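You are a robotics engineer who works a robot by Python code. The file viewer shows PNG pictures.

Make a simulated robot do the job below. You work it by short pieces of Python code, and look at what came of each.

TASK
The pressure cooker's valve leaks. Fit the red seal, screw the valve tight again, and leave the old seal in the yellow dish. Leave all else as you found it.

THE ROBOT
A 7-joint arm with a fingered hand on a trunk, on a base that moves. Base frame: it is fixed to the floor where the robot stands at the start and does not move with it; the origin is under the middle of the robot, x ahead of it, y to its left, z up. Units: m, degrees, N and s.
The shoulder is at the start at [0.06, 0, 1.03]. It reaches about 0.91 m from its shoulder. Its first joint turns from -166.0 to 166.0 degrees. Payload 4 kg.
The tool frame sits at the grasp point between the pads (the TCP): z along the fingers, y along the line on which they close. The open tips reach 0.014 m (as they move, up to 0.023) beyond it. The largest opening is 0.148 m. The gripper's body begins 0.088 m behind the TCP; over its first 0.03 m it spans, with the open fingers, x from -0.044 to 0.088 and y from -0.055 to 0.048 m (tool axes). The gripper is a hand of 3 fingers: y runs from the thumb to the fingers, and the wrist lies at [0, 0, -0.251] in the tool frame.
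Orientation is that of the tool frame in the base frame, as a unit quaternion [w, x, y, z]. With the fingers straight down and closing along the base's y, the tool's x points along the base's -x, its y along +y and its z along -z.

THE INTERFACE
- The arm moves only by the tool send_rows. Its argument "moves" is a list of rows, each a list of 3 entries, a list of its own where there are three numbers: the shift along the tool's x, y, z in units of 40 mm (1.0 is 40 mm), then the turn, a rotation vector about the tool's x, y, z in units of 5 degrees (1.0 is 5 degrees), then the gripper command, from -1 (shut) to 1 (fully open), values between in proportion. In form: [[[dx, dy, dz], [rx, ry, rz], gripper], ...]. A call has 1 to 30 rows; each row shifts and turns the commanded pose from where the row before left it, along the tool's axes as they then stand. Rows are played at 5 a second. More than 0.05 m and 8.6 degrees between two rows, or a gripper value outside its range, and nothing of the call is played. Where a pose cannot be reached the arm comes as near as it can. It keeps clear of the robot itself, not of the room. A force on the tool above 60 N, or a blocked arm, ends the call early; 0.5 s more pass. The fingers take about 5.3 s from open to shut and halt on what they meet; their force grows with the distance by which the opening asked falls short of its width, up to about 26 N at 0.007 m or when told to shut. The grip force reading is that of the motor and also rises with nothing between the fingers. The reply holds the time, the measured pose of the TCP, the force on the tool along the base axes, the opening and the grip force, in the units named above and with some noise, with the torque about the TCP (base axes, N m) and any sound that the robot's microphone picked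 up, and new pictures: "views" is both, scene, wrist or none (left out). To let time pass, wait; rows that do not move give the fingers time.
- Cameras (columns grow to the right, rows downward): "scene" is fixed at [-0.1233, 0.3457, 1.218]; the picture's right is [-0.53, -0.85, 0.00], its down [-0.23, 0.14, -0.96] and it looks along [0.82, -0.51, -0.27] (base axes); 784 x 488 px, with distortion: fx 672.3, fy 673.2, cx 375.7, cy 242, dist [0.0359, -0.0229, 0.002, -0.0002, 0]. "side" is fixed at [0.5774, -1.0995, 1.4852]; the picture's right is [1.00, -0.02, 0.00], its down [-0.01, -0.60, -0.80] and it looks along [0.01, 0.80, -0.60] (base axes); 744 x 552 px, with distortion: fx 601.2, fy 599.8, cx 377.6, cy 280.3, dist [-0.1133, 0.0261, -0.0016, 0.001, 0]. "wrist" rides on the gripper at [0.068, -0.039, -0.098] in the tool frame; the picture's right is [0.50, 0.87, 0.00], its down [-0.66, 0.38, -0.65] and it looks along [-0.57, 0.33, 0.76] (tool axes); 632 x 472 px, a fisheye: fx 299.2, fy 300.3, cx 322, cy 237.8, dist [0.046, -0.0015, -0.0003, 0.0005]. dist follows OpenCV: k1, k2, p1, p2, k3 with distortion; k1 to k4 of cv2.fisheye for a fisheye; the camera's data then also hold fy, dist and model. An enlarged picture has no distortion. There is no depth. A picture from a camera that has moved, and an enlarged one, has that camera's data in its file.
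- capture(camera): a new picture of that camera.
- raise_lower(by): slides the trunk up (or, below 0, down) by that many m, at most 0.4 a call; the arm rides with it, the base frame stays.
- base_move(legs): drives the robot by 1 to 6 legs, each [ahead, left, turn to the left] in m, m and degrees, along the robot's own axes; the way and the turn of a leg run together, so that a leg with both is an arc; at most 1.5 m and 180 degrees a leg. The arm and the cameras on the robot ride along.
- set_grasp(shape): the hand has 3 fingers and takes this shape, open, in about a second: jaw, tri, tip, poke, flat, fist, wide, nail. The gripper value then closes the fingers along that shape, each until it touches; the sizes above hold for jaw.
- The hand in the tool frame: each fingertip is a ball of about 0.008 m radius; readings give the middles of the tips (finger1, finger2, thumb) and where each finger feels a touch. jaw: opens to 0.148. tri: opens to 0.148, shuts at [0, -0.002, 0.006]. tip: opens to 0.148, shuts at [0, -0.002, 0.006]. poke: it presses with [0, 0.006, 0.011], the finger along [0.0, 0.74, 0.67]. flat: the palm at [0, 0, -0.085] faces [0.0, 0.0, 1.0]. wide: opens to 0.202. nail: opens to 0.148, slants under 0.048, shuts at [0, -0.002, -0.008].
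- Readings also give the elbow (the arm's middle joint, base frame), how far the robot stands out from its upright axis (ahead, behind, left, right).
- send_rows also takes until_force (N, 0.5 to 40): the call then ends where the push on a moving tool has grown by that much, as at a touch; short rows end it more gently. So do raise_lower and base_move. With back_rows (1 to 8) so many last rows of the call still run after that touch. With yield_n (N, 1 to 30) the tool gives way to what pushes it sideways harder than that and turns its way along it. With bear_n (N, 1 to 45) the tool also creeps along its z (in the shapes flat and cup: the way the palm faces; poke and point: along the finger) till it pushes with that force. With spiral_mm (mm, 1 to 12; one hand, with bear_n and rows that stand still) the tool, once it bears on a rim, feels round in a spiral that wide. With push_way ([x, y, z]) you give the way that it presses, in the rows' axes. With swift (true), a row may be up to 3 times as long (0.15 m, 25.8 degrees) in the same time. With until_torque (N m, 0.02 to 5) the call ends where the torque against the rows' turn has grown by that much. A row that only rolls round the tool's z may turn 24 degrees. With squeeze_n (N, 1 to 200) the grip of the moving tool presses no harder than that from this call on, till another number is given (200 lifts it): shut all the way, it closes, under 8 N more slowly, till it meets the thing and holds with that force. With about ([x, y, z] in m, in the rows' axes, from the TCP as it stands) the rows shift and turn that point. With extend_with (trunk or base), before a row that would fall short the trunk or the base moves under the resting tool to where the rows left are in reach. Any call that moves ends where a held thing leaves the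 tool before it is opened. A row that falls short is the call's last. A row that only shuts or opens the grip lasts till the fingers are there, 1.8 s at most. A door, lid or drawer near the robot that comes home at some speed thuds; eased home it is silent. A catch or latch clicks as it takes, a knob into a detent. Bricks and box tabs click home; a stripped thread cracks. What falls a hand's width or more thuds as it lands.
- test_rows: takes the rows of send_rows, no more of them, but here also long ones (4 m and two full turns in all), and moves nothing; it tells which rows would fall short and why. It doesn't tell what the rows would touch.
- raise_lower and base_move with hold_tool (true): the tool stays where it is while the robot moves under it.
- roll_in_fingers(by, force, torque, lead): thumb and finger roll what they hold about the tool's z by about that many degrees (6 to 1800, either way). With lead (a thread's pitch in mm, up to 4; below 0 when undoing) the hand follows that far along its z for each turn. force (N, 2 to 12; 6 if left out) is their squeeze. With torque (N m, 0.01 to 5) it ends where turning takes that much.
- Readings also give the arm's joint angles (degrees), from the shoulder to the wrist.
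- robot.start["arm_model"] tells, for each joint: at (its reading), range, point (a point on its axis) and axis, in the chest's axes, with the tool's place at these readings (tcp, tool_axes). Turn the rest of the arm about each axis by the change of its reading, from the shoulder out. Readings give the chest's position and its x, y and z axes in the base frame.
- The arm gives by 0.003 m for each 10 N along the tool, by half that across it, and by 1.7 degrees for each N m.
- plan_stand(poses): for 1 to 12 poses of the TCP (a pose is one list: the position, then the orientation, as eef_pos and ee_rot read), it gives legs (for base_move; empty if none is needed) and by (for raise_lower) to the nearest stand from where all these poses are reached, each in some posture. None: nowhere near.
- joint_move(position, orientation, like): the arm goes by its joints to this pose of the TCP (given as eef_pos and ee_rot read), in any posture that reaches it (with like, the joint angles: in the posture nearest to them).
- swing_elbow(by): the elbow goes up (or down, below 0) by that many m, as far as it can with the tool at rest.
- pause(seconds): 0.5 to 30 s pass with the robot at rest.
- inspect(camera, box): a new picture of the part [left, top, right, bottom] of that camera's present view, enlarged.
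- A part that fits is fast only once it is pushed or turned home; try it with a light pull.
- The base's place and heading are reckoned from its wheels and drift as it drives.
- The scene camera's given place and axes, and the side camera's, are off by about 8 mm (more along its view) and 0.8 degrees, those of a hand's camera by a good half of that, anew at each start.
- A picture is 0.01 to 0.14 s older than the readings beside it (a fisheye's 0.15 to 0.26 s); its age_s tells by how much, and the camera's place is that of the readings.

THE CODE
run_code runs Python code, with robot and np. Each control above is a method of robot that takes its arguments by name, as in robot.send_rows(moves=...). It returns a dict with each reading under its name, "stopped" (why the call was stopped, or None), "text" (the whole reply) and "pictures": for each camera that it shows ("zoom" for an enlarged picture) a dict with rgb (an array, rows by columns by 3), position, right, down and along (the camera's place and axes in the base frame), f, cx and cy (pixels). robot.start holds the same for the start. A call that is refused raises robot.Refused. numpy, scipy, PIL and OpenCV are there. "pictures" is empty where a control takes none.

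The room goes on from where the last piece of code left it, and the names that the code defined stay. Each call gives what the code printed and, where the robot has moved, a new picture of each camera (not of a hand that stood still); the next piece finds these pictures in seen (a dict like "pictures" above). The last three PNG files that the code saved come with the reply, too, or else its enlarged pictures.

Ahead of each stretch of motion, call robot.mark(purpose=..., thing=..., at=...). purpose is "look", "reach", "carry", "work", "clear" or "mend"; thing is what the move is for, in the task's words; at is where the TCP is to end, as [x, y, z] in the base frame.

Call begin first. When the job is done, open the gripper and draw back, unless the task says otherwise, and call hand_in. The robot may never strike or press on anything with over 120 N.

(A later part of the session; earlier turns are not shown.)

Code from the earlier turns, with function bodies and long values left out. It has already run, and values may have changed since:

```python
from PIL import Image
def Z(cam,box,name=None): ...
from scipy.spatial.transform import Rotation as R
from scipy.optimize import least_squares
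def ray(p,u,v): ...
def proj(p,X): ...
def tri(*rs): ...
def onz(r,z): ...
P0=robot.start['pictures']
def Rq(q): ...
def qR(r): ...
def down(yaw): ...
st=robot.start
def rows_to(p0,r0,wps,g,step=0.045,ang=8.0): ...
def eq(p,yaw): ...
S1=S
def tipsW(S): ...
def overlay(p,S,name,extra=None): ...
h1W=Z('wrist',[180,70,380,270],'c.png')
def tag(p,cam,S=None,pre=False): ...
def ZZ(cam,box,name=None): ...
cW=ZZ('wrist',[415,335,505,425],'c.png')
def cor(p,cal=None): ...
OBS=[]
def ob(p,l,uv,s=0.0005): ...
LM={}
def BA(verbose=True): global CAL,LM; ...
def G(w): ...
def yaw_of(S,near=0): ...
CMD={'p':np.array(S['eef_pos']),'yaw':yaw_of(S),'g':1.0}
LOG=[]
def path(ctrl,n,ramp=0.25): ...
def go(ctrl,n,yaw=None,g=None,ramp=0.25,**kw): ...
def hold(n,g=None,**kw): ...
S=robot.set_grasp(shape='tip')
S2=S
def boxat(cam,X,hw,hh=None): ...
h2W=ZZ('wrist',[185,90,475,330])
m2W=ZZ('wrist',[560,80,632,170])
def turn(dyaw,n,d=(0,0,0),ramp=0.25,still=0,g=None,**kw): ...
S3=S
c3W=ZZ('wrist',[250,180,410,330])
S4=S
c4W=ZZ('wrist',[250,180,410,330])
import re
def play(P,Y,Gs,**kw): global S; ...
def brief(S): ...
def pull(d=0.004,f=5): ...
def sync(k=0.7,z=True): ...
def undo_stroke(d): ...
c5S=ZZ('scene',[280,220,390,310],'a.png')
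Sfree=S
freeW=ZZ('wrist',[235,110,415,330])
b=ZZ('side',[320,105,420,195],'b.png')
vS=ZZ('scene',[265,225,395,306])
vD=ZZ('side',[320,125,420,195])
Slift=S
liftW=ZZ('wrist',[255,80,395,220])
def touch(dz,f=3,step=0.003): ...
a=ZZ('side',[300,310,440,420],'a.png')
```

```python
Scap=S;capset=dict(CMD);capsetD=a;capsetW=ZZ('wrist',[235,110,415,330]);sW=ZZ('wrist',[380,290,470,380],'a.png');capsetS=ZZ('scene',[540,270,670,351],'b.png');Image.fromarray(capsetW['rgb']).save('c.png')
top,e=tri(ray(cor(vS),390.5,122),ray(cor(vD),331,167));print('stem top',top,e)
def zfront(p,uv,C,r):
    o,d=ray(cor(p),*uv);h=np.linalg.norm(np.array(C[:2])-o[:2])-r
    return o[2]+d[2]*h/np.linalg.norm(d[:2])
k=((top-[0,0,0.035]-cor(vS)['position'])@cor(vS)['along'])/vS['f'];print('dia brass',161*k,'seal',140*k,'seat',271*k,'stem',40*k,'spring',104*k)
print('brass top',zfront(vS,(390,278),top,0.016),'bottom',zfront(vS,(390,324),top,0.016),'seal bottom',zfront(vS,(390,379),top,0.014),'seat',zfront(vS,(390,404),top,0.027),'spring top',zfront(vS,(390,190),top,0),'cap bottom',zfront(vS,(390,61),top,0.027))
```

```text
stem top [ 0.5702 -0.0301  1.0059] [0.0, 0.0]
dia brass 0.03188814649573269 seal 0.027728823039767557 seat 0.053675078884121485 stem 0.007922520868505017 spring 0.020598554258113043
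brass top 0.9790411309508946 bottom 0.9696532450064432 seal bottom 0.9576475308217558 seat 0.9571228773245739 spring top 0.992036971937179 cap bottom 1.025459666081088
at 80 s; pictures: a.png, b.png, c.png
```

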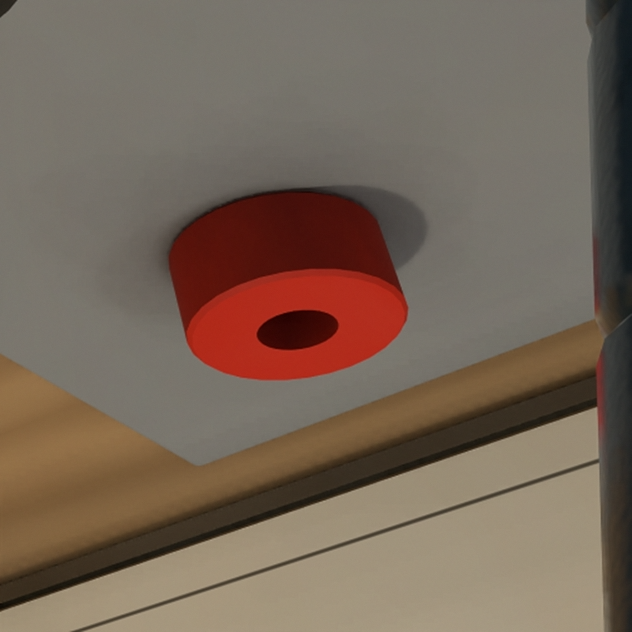

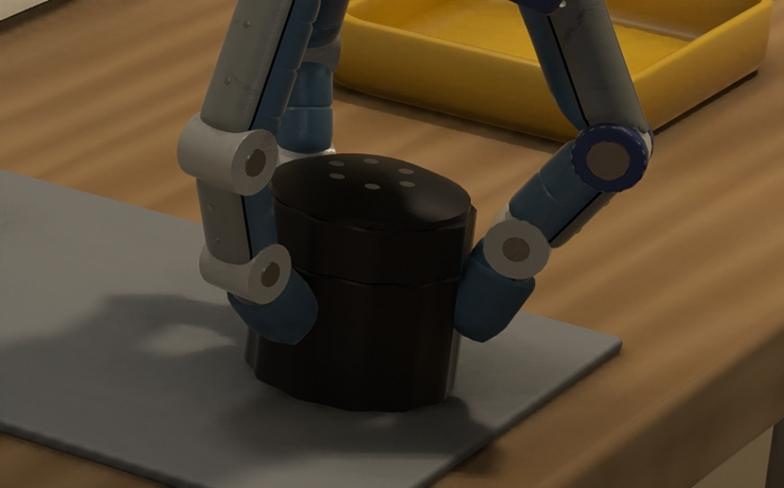

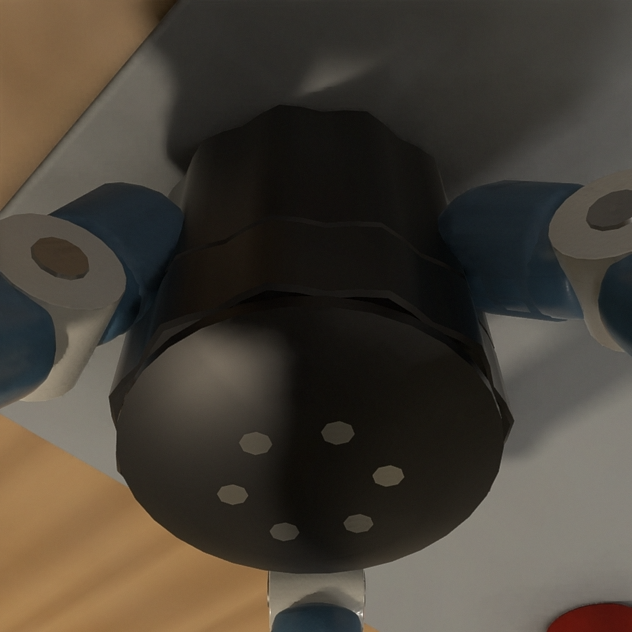

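```python
ob(sW,'seal',(298,329.5),0.001);ob(sW,'m4',(199,464),0.001)
def hexc(pts):
    pts=np.array(pts,float);A=np.zeros((2,2));b=np.zeros(2)
    for i in range(3):
        d=pts[i+3]-pts[i];d/=np.linalg.norm(d);Pm=np.eye(2)-np.outer(d,d);A+=Pm;b+=Pm@pts[i]
    return np.linalg.solve(A,b)
ob(capsetW,'capm',hexc([(255.5,443),(337.5,432.5),(388.5,476),(358,523.5),(284.5,531.5),(232.5,494.5)]),0.001)
ob(capsetS,'capm',hexc([(336,163),(371,161),(405,171),(407,184),(372.5,186.5),(337.5,176.5)]))
ob(capsetD,'capm',hexc([(247,310),(280.5,305),(303,323.5),(291,347.5),(256.5,352.5),(234.5,334)]))
ob(vS,'stem',(390.5,122));ob(vD,'stem',(331,167))
BA()
FIX=[None]
def play(P,Y,Gs,**kw):
    global S
    rows=[];p=CMD['p'];y=CMD['yaw'];PP=[p]+[np.array(q,float) for q in P];YY=[y]+list(Y)
    for i,(p1,y1,g) in enumerate(zip(P,Y,Gs)):
        rv=np.array([0,0,-(y1-y)])
        if FIX[0] is not None and i==min(2,len(P)-1):
            tx,ty=FIX[0];FIX[0]=None
            rv=np.degrees((down(y).inv()*R.from_rotvec(np.radians([-ty,tx,0]))*down(y1)).as_rotvec())
        rows.append([[float(v) for v in down(y).inv().apply(np.array(p1)-p)/0.04],[float(v)/5 for v in rv],float(g)])
        p=np.array(p1,float);y=y1
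    S=robot.send_rows(moves=rows,**kw);LOG.append(S)
    CMD.update(p=p,yaw=y,g=Gs[-1])
    if S['stopped']:
        m=re.search(r'row (\d+)',S['stopped']);i=min(int(m.group(1)),len(rows)) if m else len(rows)
        CMD.update(p=np.r_[PP[i][:2],S['eef_pos'][2]],yaw=YY[i] if np.ptp(YY)<1e-6 else yaw_of(S,YY[i]),g=Gs[i-1])
    if 'bear_n' in kw: CMD['p']=np.r_[CMD['p'][:2],S['eef_pos'][2]]
    brief(S);return S
V=LM['stem'][:2].copy()
robot.mark(purpose='clear',thing="the valve's cap on the mat",at=[0.548,-0.50,0.90])
hold(1,g=G(0.066));sync(0.5)
robot.mark(purpose='reach',thing="the valve's brass spring plate",at=[V[0],V[1],0.983])
FIX[0]=(0.28,-0.16)
P,s=path([[0.548,-0.50,0.97],[0.548,-0.50,1.07],[V[0],V[1]-0.15,1.10],[V[0],V[1],1.13],[V[0],V[1],1.07],[V[0],V[1],0.997]],24,0.3)
print(P[:8],P[-8:])
ws=np.interp(s,[0,0.2,0.7,1],[0.066,0.066,0.048,0.048])
play(P,CMD['yaw']+s*(-60-CMD['yaw']),[G(w) for w in ws])
def three(box=[235,110,415,290]):
    return ZZ('scene',[265,225,395,306],'a.png'),ZZ('side',[320,125,420,195],'b.png'),ZZ('wrist',box,'c.png')
a,b,c=three()
```

```text
scene [-0.801   0.4761  0.1199] [ 0.0194 -0.0124  0.0033]
side [ 0.1453 -0.0635 -0.0121] [ 0.0001 -0.0046 -0.0009]
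wrist [-0.0303 -0.0863 -0.1527] [-0.003   0.0002  0.0053]
cap [ 0.5706 -0.0299  1.0131]
capm [ 0.5473 -0.4992  0.8617]
m1 [ 0.711  -0.3583  0.8045]
m2 [ 0.4825 -0.4229  0.8046]
m3 [ 0.5274 -0.5843  0.8044]
m4 [ 0.7562 -0.5207  0.8046]
seal [ 0.6972 -0.4914  0.8175]
stem [ 0.5702 -0.0301  1.006 ]
res mm [('sc', 't', 0.7), ('si', 't', 0.6), ('sc', 't', 0.5), ('si', 't', 0.8), ('sc', 't', 0.9), ('si', 't', 0.4), ('sc', 'm1', 0.2), ('si', 'm1', 0.2), ('wr', 'm1', 0.4), ('sc', 'm2', 0.3), ('si', 'm2', 0.3), ('wr', 'm2', 0.7), ('sc', 'm3', 0.5), ('si', 'm3', 0.3), ('wr', 'm3', 0.2), ('sc', 'm4', 0.3), ('si', 'm4', 0.3), ('wr', 'm4', 0.2), ('sc', 'seal', 0.3), ('si', 'seal', 0.1), ('wr', 'seal', 0.3), ('sc', 'cap', 0.2), ('si', 'cap', 0.2), ('wr', 'cap', 0.5), ('sc', 't', 0.4), ('si', 't', 0.4), ('wr', 't', 0.8), ('sc', 't', 0.8), ('si', 't', 0.9), ('wr', 't', 0.9), ('sc', 't', 0.9), ('si', 't', 0.5), ('wr', 't', 0.6), ('wr', 'cap', 0.3), ('wr', 'm1', 0.4), ('wr', 'seal', 0.8), ('wr', 'seal', 0.7), ('wr', 'm4', 0.8), ('wr', 'capm', 0.9), ('sc', 'capm', 0.2), ('si', 'capm', 0.1), ('sc', 'stem', 0.0), ('si', 'stem', 0.0)]
t 81.5 stop None pos [0.5488, -0.4991, 0.8356] cmd [ 0.548  -0.5     0.8354] yaw -59.6 tilt [ 0.24 -0.27] F [0.1, 0.2, -0.7] T [0.01, -0.01, -0.04] w 0.067 gf 0.1 
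   tipmean [-0.0004 -0.0003  0.0058] J [82.2, 29.4, 52.9, 126.5, -37.2, 40.6, -15.6] {'mean force': [-0.07, 0.0, 0.32], "joints allow a turn about the tool's z of": [280.0, -180.0]}
[[ 0.5484 -0.4996  0.8383]
 [ 0.5484 -0.4996  0.8466]
 [ 0.5483 -0.4994  0.8604]
 [ 0.5484 -0.4986  0.8798]
 [ 0.5485 -0.4957  0.9045]
 [ 0.549  -0.4877  0.9339]
 [ 0.55   -0.4709  0.9656]
 [ 0.5516 -0.4442  0.995 ]] [[ 0.5682 -0.1054  1.0875]
 [ 0.5693 -0.0704  1.0794]
 [ 0.57   -0.0452  1.0629]
 [ 0.5702 -0.0337  1.041 ]
 [ 0.5702 -0.0307  1.0219]
 [ 0.5702 -0.0301  1.0081]
 [ 0.5702 -0.0301  0.9998]
 [ 0.5702 -0.0301  0.997 ]]
t 86.6 stop None pos [0.5727, -0.0315, 0.9956] cmd [ 0.5702 -0.0301  0.997 ] yaw -60.0 tilt [-0.1   0.06] F [-0.9, -0.6, 0.1] T [0.02, -0.01, -0.01] w 0.0476 gf 0.1 
   tipmean [-0.0002  0.      0.006 ] J [116.0, -41.3, 116.2, 80.4, 37.0, 80.7, -11.4] {"joints allow a turn about the tool's z of": [200.0, -170.0]}
at 87 s; pictures: scene, wrist, side, a.png, b.png, c.png
```

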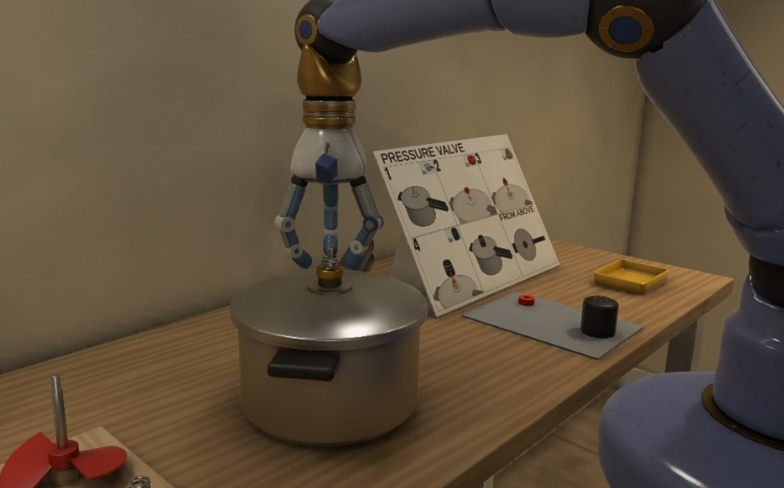

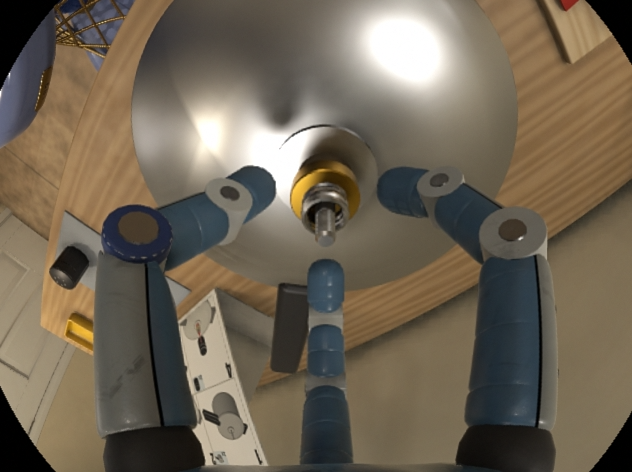

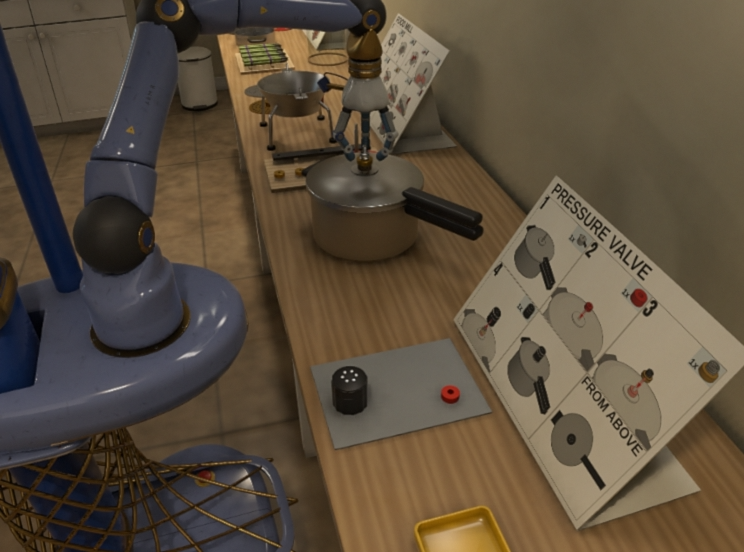

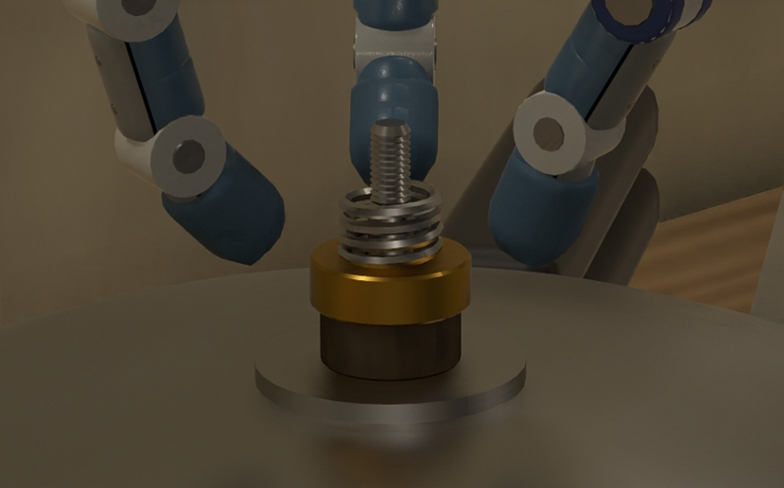

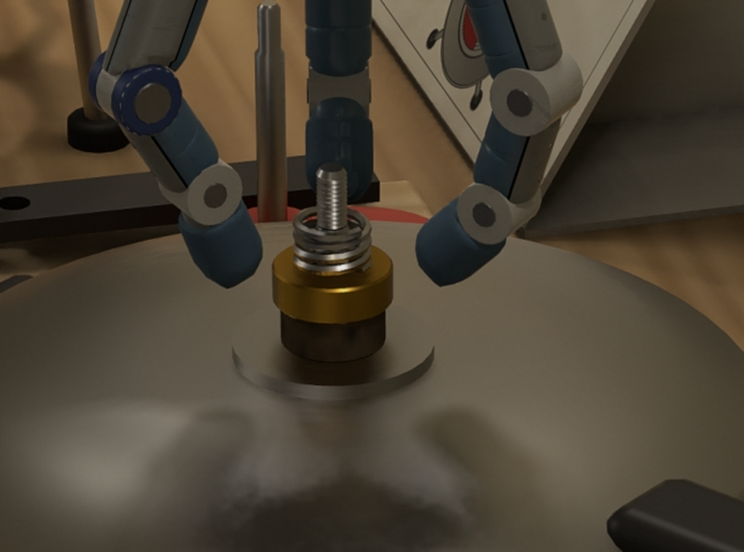

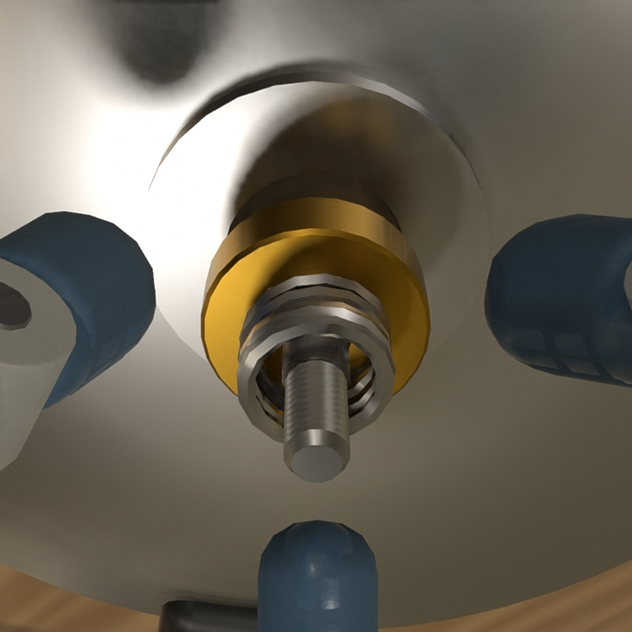

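```python
def circ(C,r,n=72):
    t=np.linspace(0,2*np.pi,n,endpoint=False);return np.array(C)+np.c_[r*np.cos(t),r*np.sin(t),0*t]
def fitcirc(p,pts,r,C0):
    q=cor(p)
    def f(C): return [np.linalg.norm(onz(ray(q,*uv),C[2])[:2]-C[:2])-r for uv in pts]
    s=least_squares(f,C0,x_scale=0.001);return s.x,np.round(s.fun*1000,2)
print('stem by wrist',onz(ray(cor(c),317,464),1.006))
print('brass',fitcirc(c,[(316,228),(201,335),(431,335),(237,397),(396,393),(240,255),(392,255)],0.016,[0.57,-0.03,0.979]))
tS=[(246,220),(394,150),(528,222)];tD=[(339,178),(447,253),(231,254)]
T=np.array([tri(ray(cor(a),*u),ray(cor(b),*v))[0] for u,v in zip(tS,tD)]);print(T,T.mean(0),tipsW(S).mean(0))
ex=np.vstack([circ([*V,0.9575],0.0268),circ([*V,0.979],0.016),circ([*V,1.006],0.003,12)])
overlay(cor(a),S,'a.png',ex);overlay(cor(b),S,'b.png',ex);overlay(cor(c),S,'c.png',ex);print(S['chest position'])
```

```text
stem by wrist [ 0.5718 -0.0283  1.006 ]
brass (array([ 0.5745, -0.0297,  0.975 ]), array([ 0.2 ,  0.02,  0.18,  0.05, -0.14, -0.15, -0.17]))
[[ 0.5722  0.0003  0.9896]
 [ 0.6001 -0.0472  0.9901]
 [ 0.5444 -0.0465  0.9898]] [ 0.5722 -0.0311  0.9898] [ 0.5728 -0.0317  0.9896]
a.png [245.4823 217.0038] 41.35823817926483
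a.png [396.1861 153.6457] 39.02472242357346
a.png [532.3598 224.8839] 41.263676885357086
b.png [343.3925 175.0255] 30.076032885251287
b.png [448.8249 254.8939] 31.060420681958494
b.png [233.388  257.1493] 31.07450941571267
c.png [533.2502 292.3437] 68.29169661792871
c.png [297.1181 562.6497] 53.43767707194767
c.png [ 60.3429 281.1429] 68.1411154745922
[0.1514, -0.4019, 1.0293]
at 87 s; pictures: a.png, b.png, c.png
```

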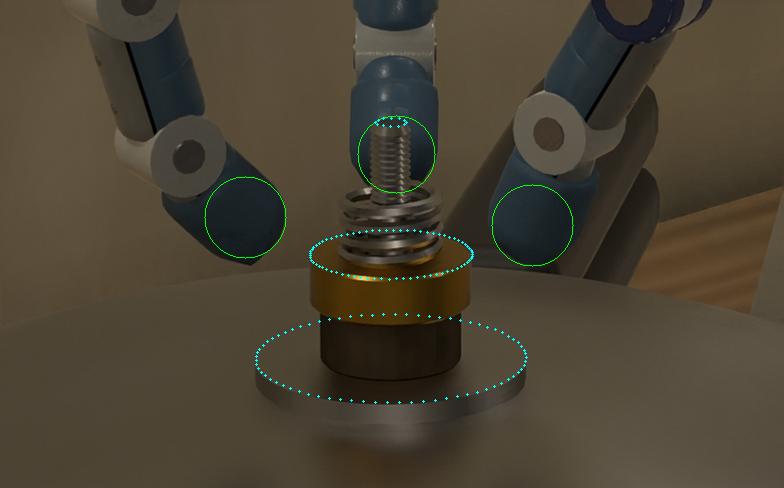

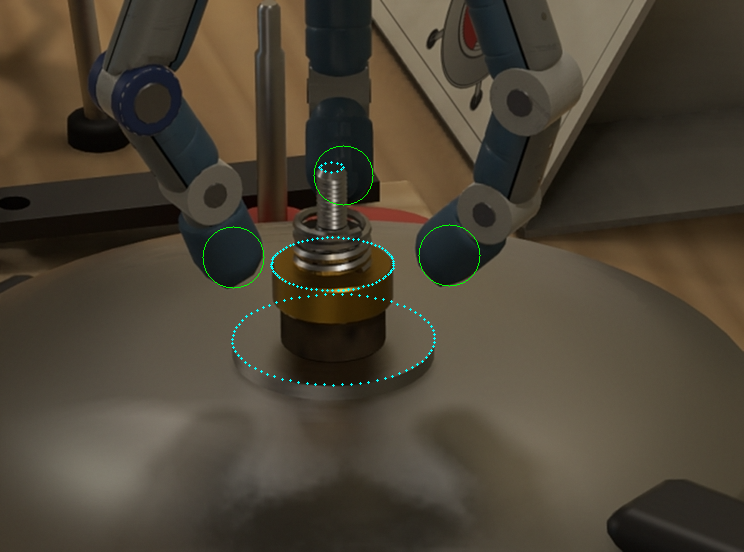

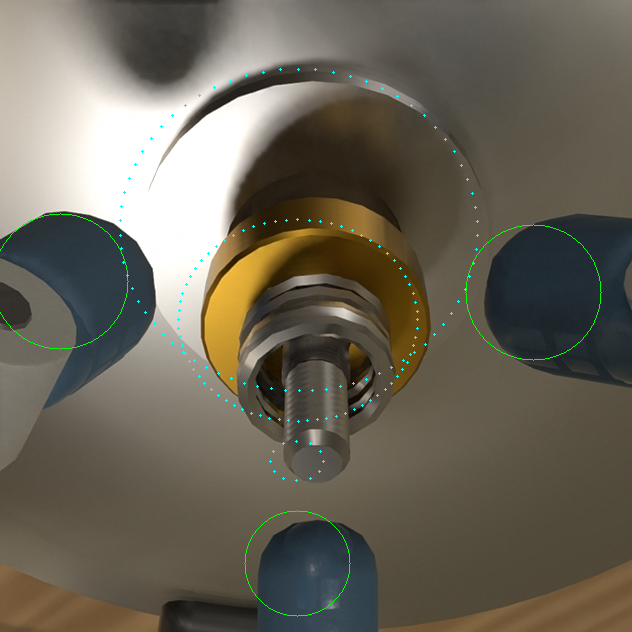

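```python
Sb=S;bS,bD,bW=a,b,c
for p,s in [(P0['wrist'],st),(h1W,S1),(h2W,S2),(c3W,S3),(c4W,S4),(freeW,Sfree),(liftW,Slift),(capsetW,Scap),(sW,Scap),(c,S),(seen['wrist'],S)]:
    r=Rq(s['ee_rot']).inv();print(r.apply(p['position']-np.array(s['eef_pos'])),r.apply(p['right']),r.apply(p['along']),p['f'],p['cx'],p['cy'])
```

```text
[ 0.0679 -0.0394 -0.0976] [ 0.4981  0.8671 -0.001 ] [-0.5658  0.3258  0.7574] 299.2 322.0 237.8
[ 0.0684 -0.0392 -0.0988] [0.5002 0.866  0.0002] [-0.5655  0.3265  0.7574] 810.7 456.9 538.2
[ 0.068  -0.0403 -0.0975] [0.4998 0.8661 0.0008] [-0.5667  0.3264  0.7565] 560.4 295.6 381.7
[ 0.0686 -0.038  -0.0975] [0.502  0.8648 0.0007] [-0.5663  0.328   0.7561] 1124.5 282.6 246.0
[ 0.0687 -0.0404 -0.0992] [0.4998 0.8661 0.0021] [-0.5668  0.3252  0.7569] 1124.5 282.6 246.0
[ 0.0689 -0.04   -0.0988] [0.5009 0.8656 0.0031] [-0.5677  0.3257  0.7561] 802.4 306.5 371.2
[ 0.0674 -0.0389 -0.0969] [0.5    0.8661 0.0018] [-0.566   0.3254  0.7575] 1208.0 302.1 703.6
[ 0.068  -0.0383 -0.0974] [0.4986 0.8668 0.0033] [-0.568   0.3239  0.7566] 802.4 306.5 371.2
[ 0.068  -0.0383 -0.0974] [0.4986 0.8668 0.0033] [-0.568   0.3239  0.7566] 1680.1 -331.9 -294.4
[ 0.0686 -0.0373 -0.0977] [ 0.4997  0.8662 -0.0007] [-0.5664  0.3274  0.7563] 967.6 304.6 452.4
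[ 0.0686 -0.0373 -0.0977] [ 0.4997  0.8662 -0.0007] [-0.5664  0.3274  0.7563] 299.2 322.0 237.8
at 87 s; pictures: none, as the robot has not moved
```

```python
MNT=np.array([0.0683,-0.0392,-0.0980]);MR=np.array([0.5,0.8660,0.0]);MA=np.array([-0.5658,0.3267,0.7571]);MD=np.cross(MA,MR)
def setpose(p,tcp,rt):
    p.update(tcp=np.array(tcp,float),Rt=rt,position=tcp+rt.apply(MNT),right=rt.apply(MR),down=rt.apply(MD),along=rt.apply(MA));return p
def tag(p,cam,S=None,pre=False):
    p['cam']=cam
    if cam=='wrist' and 'tcp' not in p:
        rt=Rq(S['ee_rot']);setpose(p,0.5*(np.array(S['eef_pos'])+p['position']-rt.apply(MNT)),rt)
    return p
for p,s in [(h1W,S1),(cW,S1),(h2W,S2),(m2W,S2),(sW,Scap),(capsetW,Scap),(bW,Sb),(freeW,Sfree),(liftW,Slift)]: tag(p,'wrist',s)
OBS[:]=[o for o in OBS if not(o[0] is h2W and not isinstance(o[1],str))]
for t,uv in zip(S2['fingertips'],[(513,258),(301,486),(96,254)]): ob(h2W,h2W['tcp']+h2W['Rt'].apply(t),uv,0.0007)
for t,uv in zip(Sb['fingertips'],[(553,293),(318,574),(88,287)]): ob(bW,bW['tcp']+bW['Rt'].apply(t),uv,0.0007)
for t,u,v in zip(tipsW(Sb),tS,tD): ob(bS,t,u,0.0012);ob(bD,t,v,0.0012)
ob(bW,'stem',(317,464),0.001)
BA()
print('stem rel TCP by wrist',onz(ray(cor(bW),317,464),1.006)-bW['tcp'])
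CMD['p']=np.array([0.5721,-0.0310,0.9957])
go([[V[0],V[1],0.993],[V[0],V[1],0.9825]],4,g=G(0.042),ramp=0.3)
hold(3,g=-1,squeeze_n=10)
a,b,c=three([235,130,415,330])
```

```text
scene [-0.7977  0.4682  0.1738] [ 0.0183 -0.0126  0.0033]
side [ 0.1106 -0.113  -0.0044] [ 0.     -0.0056  0.0002]
wrist [-0.0451 -0.1011 -0.2032] [-0.0033 -0.0008  0.0055]
cap [ 0.5707 -0.0297  1.0129]
capm [ 0.5476 -0.4997  0.8614]
m1 [ 0.7116 -0.3585  0.8041]
m2 [ 0.4828 -0.4234  0.8042]
m3 [ 0.5278 -0.5848  0.804 ]
m4 [ 0.757  -0.521   0.8042]
seal [ 0.6978 -0.4917  0.8171]
stem [ 0.5704 -0.03    1.0058]
res mm [('sc', 't', 0.8), ('si', 't', 0.6), ('sc', 't', 0.5), ('si', 't', 0.7), ('sc', 't', 0.9), ('si', 't', 0.7), ('sc', 'm1', 0.2), ('si', 'm1', 0.2), ('wr', 'm1', 0.4), ('sc', 'm2', 0.2), ('si', 'm2', 0.3), ('wr', 'm2', 0.5), ('sc', 'm3', 0.5), ('si', 'm3', 0.2), ('wr', 'm3', 0.2), ('sc', 'm4', 0.3), ('si', 'm4', 0.2), ('wr', 'm4', 0.2), ('sc', 'seal', 0.3), ('si', 'seal', 0.1), ('wr', 'seal', 0.3), ('sc', 'cap', 0.3), ('si', 'cap', 0.1), ('wr', 'cap', 0.1), ('sc', 't', 0.4), ('si', 't', 0.7), ('sc', 't', 0.9), ('si', 't', 0.9), ('sc', 't', 1.0), ('si', 't', 0.7), ('wr', 'cap', 0.2), ('wr', 'm1', 0.3), ('wr', 'seal', 0.6), ('wr', 'seal', 0.5), ('wr', 'm4', 0.8), ('wr', 'capm', 0.5), ('sc', 'capm', 0.1), ('si', 'capm', 0.1), ('sc', 'stem', 0.1), ('si', 'stem', 0.0), ('wr', 't', 0.6), ('wr', 't', 1.0), ('wr', 't', 0.6), ('wr', 't', 1.0), ('wr', 't', 1.0), ('wr', 't', 0.3), ('sc', 't', 0.7), ('si', 't', 1.3), ('sc', 't', 0.8), ('si', 't', 0.4), ('sc', 't', 0.9), ('si', 't', 0.7), ('wr', 'stem', 0.4)]
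stem rel TCP by wrist [-0.0034  0.0013  0.0105]
t 87.8 stop None pos [0.5702, -0.0293, 0.9815] cmd [ 0.5702 -0.0301  0.9825] yaw -60.1 tilt [ 0.1  -0.06] F [0.1, -0.2, 0.0] T [0.02, -0.01, 0.01] w 0.0429 gf 0.2 
   tipmean [0.0001 0.0001 0.0054] J [115.3, -41.9, 116.5, 82.2, 37.6, 78.8, -11.8] {"joints allow a turn about the tool's z of": [200.0, -170.0]}
t 89.4 stop None pos [0.5703, -0.0292, 0.9815] cmd [ 0.5702 -0.0301  0.9825] yaw -60.1 tilt [ 0.1  -0.06] F [0.1, 0.3, -0.1] T [-0.04, 0.0, 0.0] w 0.0271 gf 10.0 
   tipmean [-0.0002  0.0006  0.0053] J [115.3, -41.9, 116.5, 82.2, 37.6, 78.8, -11.8] {'mean force': [-0.12, -0.11, 0.14], 'touch': [[0.0136, 0.0061, 0.006], [-0.0138, 0.0067, 0.0053], [0.0, -0.0156, 0.0067]], "joints allow a turn about the tool's z of": [200.0, -170.0]}
at 89 s; pictures: scene, wrist, side, a.png, b.png, c.png
```

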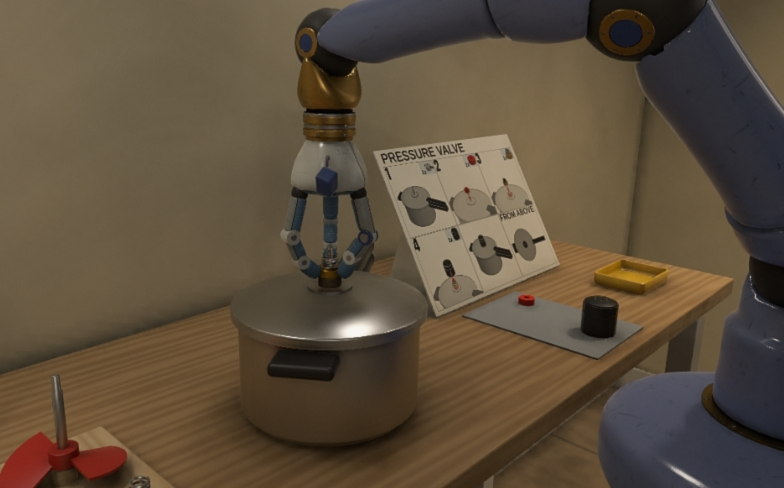

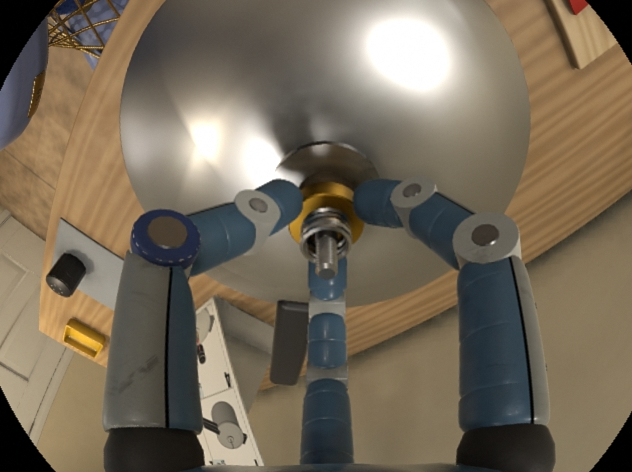

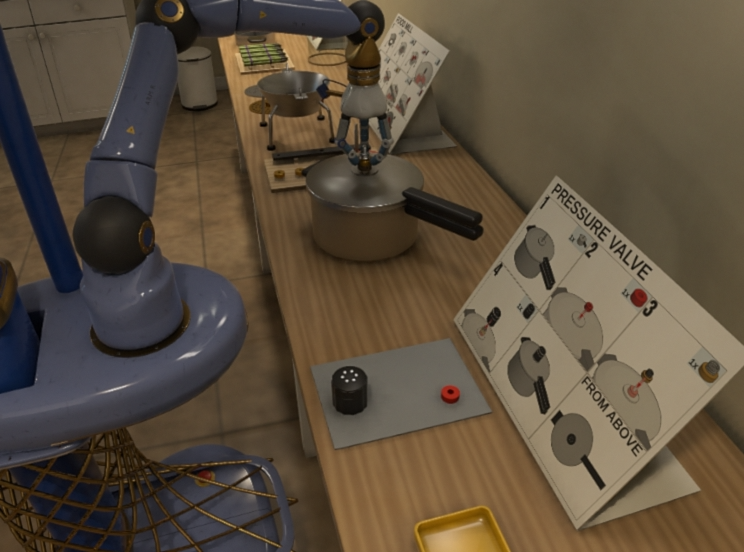

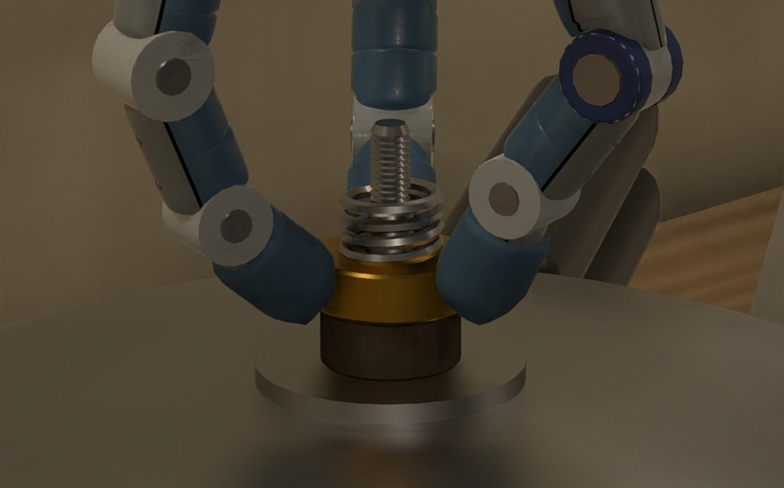

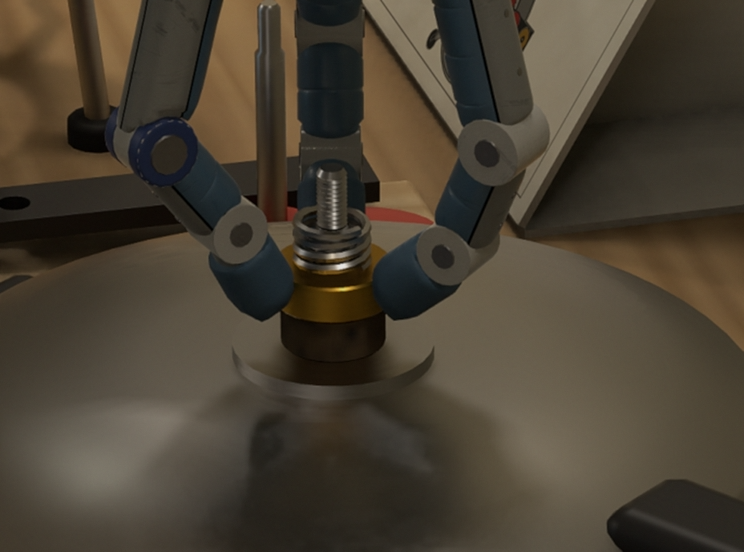

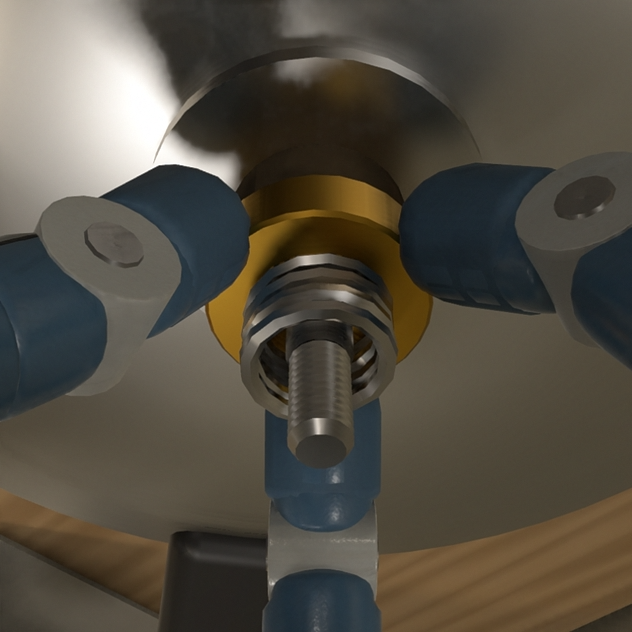

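```python
brS,brD,brW=a,b,c;Sbr=S
BR=np.array([0.625,-0.425])
robot.mark(purpose='carry',thing="the brass spring plate, to the mat",at=[BR[0],BR[1],0.819])
go([CMD['p']+[0,0,0.048]],7,ramp=0.3,until_force=6)
brW2=ZZ('wrist',[235,130,415,330]);brS2=ZZ('scene',[265,205,395,286]);brD2=ZZ('side',[320,110,420,180]);Sbr2=S
if not S['stopped'] and S['gripper_width']>0.022:
    go([[V[0],V[1],1.06],[0.60,-0.25,1.08],[BR[0],BR[1],1.04],[BR[0],BR[1],0.93],[BR[0],BR[1],0.828]],22,ramp=0.3)
    touch(0.015,2.5)
a=ZZ('scene',[490,270,620,351],'a.png');c=ZZ('wrist',[235,130,415,330],'c.png');Image.fromarray(brS2['rgb']).save('b.png')
```

```text
t 91.9 stop None pos [0.5696, -0.0299, 1.0313] cmd [ 0.5702 -0.0301  1.0305] yaw -60.0 tilt [0. 0.] F [0.7, -0.1, 0.1] T [0.03, -0.01, -0.02] w 0.027 gf 9.7 
   tipmean [-0.      0.0004  0.0052] J [115.9, -40.0, 114.6, 76.0, 36.0, 85.7, -10.0] {'touch': [[0.014, 0.0074, 0.0056], [-0.0138, 0.0073, 0.0057], [0.0, -0.0157, 0.0056]], "joints allow a turn about the tool's z of": [200.0, -170.0]}
t 96.6 stop None pos [0.6227, -0.4239, 0.8284] cmd [ 0.625 -0.425  0.828] yaw -60.1 tilt [-0.04  0.16] F [0.4, -0.1, -0.4] T [0.0, 0.01, 0.0] w 0.027 gf 10.1 
   tipmean [-0.      0.0004  0.0052] J [156.0, -46.6, 116.7, 114.2, 52.8, 54.7, -78.9] {'touch': [[0.0131, 0.0072, 0.0058], [-0.0143, 0.0069, 0.0055], [0.0005, -0.0144, 0.0063]], "joints allow a turn about the tool's z of": [260.0, -100.0]}
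t 98.2 stop stopped in row 5: the force on the tool changed by as much as was asked; the commanded pose now lies on the row's line, as far along as the tool got pos [0.6235, -0.4251, 0.8183] cmd [ 0.625  -0.425   0.8183] yaw -60.1 tilt [-0.04  0.16] F [-0.9, -0.8, 1.5] T [0.01, 0.02, -0.02] w 0.027 gf 10.2 
   tipmean [-0.      0.0004  0.0052] J [156.8, -47.4, 117.8, 114.4, 53.9, 53.8, -79.7] {'touch': [[0.0136, 0.0065, 0.0057], [-0.0151, 0.0066, 0.0056], [-0.0001, -0.0143, 0.0062]], "joints allow a turn about the tool's z of": [260.0, -100.0]}
at 98 s; pictures: scene, wrist, side, a.png, c.png, b.png
```

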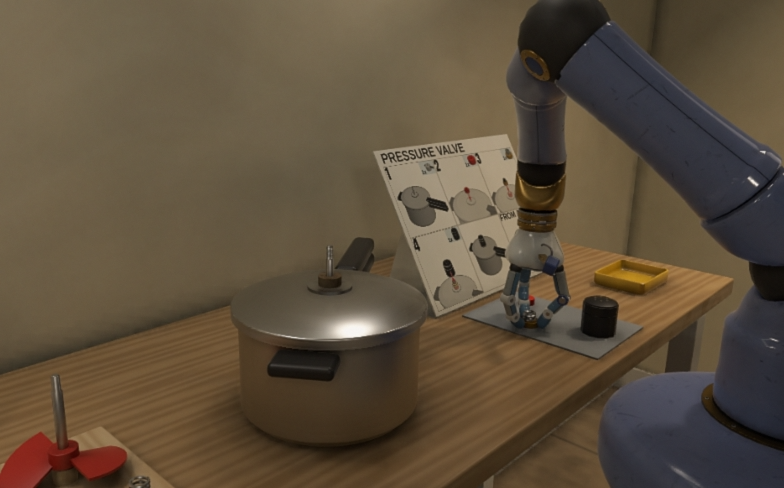

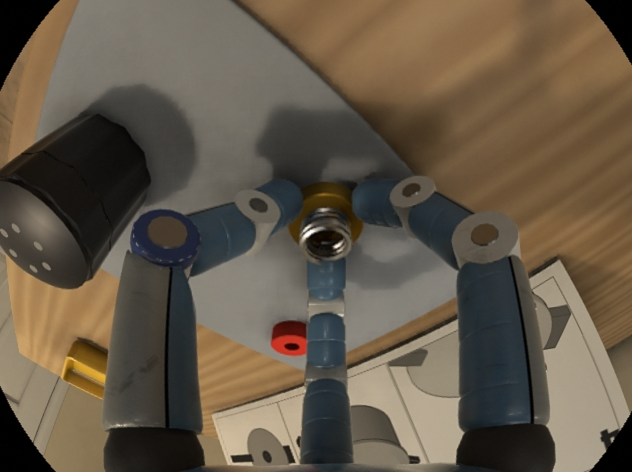

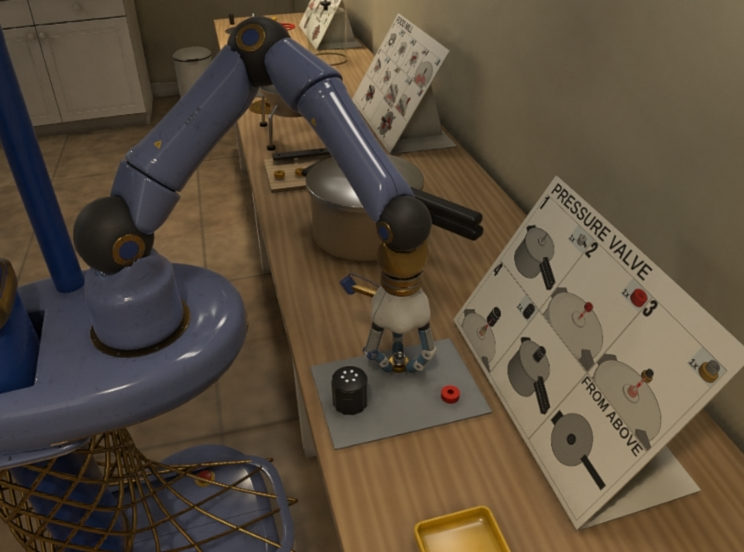

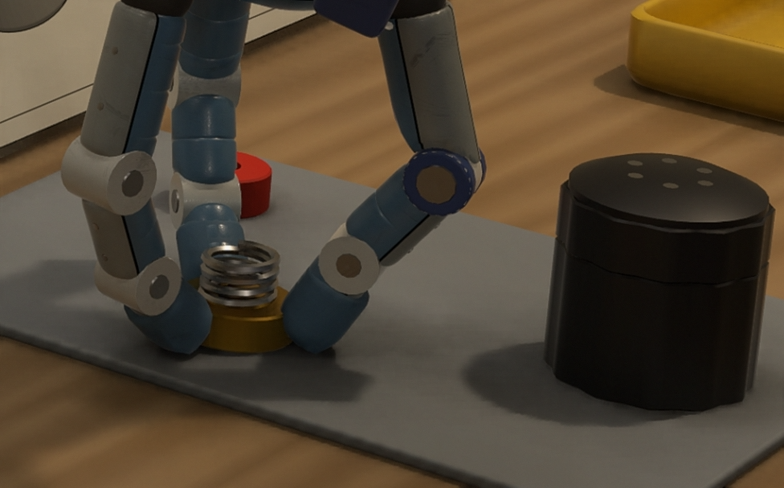

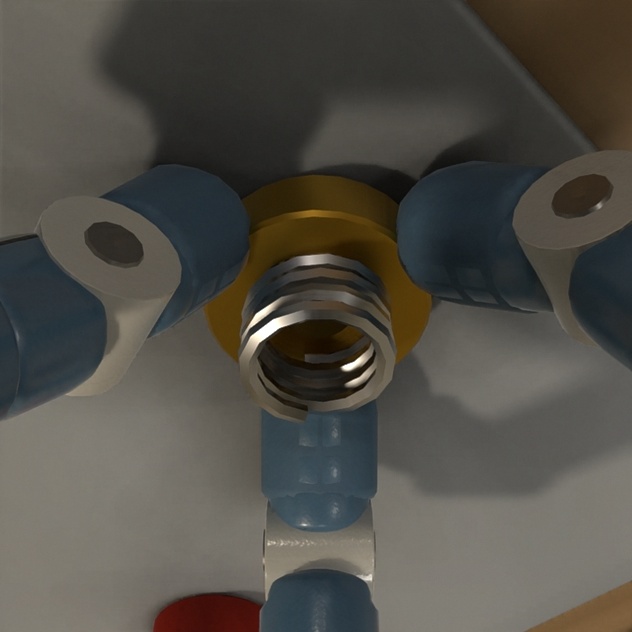

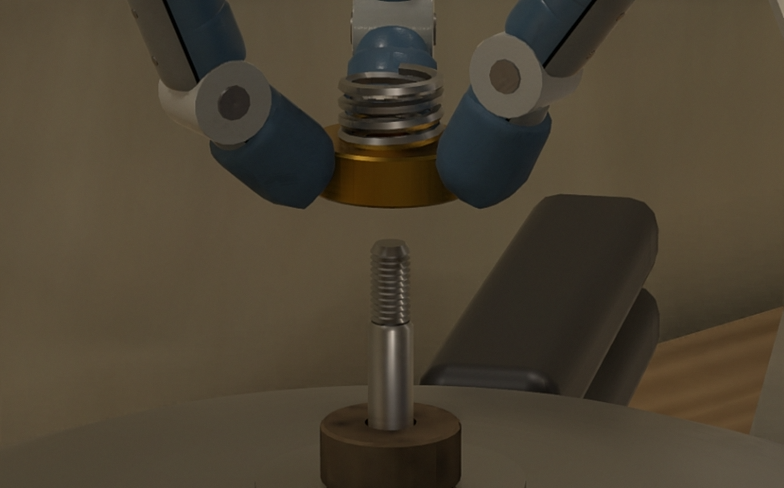

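```python
Sbrset=S;brset=dict(CMD);brsetW=c
robot.mark(purpose='clear',thing="the brass spring plate on the mat",at=[BR[0],BR[1],0.87])
hold(1,g=G(0.042))
robot.mark(purpose='reach',thing="the old seal",at=[V[0],V[1],0.972])
go([[BR[0],BR[1],0.93],[BR[0],BR[1],1.04],[0.585,-0.18,1.09],[V[0],V[1],1.12],[V[0],V[1],1.07],[V[0],V[1],1.04],[V[0],V[1],0.982]],23,ramp=0.3)
a,b,c=three([235,130,415,330])
ex=np.vstack([circ([*V,0.9575],0.0268),circ([*V,0.9695],0.014),circ([*V,1.006],0.003,12)])
overlay(cor(a),S,'a.png',ex);overlay(cor(b),S,'b.png',ex);overlay(cor(c),S,'c.png',ex);print(c['tcp'])
```

```text
t 99.7 stop None pos [0.6235, -0.425, 0.818] cmd [ 0.625  -0.425   0.8183] yaw -60.0 tilt [-0.1   0.06] F [0.8, -0.1, -1.1] T [-0.02, 0.0, -0.03] w 0.0456 gf 10.0 
   tipmean [-0.0005  0.0002  0.0047] J [156.8, -47.4, 117.8, 114.4, 54.0, 53.7, -79.7] {'mean force': [0.13, -0.15, 1.19], "joints allow a turn about the tool's z of": [260.0, -100.0]}
t 104.6 stop None pos [0.5697, -0.0293, 0.9795] cmd [ 0.5702 -0.0301  0.982 ] yaw -60.0 tilt [-0.1   0.06] F [0.4, -0.1, -0.4] T [-0.02, 0.05, -0.03] w 0.0434 gf 0.0 
   tipmean [-0.     -0.0004  0.0062] J [110.9, -51.2, 102.1, 82.4, 49.9, 85.5, -19.1] {"joints allow a turn about the tool's z of": [200.0, -170.0]}
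a.png [259.375  304.9967] 41.23362788244633
a.png [396.4946 242.4694] 39.09483467678044
a.png [515.3922 299.7502] 41.1195608770074
b.png [327.7586 234.8117] 29.79999850965876
b.png [423.242  309.1055] 30.679307132660497
b.png [233.9246 302.791 ] 30.719302188267793
c.png [507.049 200.129] 61.806304999768486
c.png [309.3532 428.2633] 49.41535889531903
c.png [122.7067 207.2124] 62.115082720221245
[ 0.5699 -0.0288  0.98  ]
at 105 s; pictures: scene, wrist, side, a.png, b.png, c.png
```

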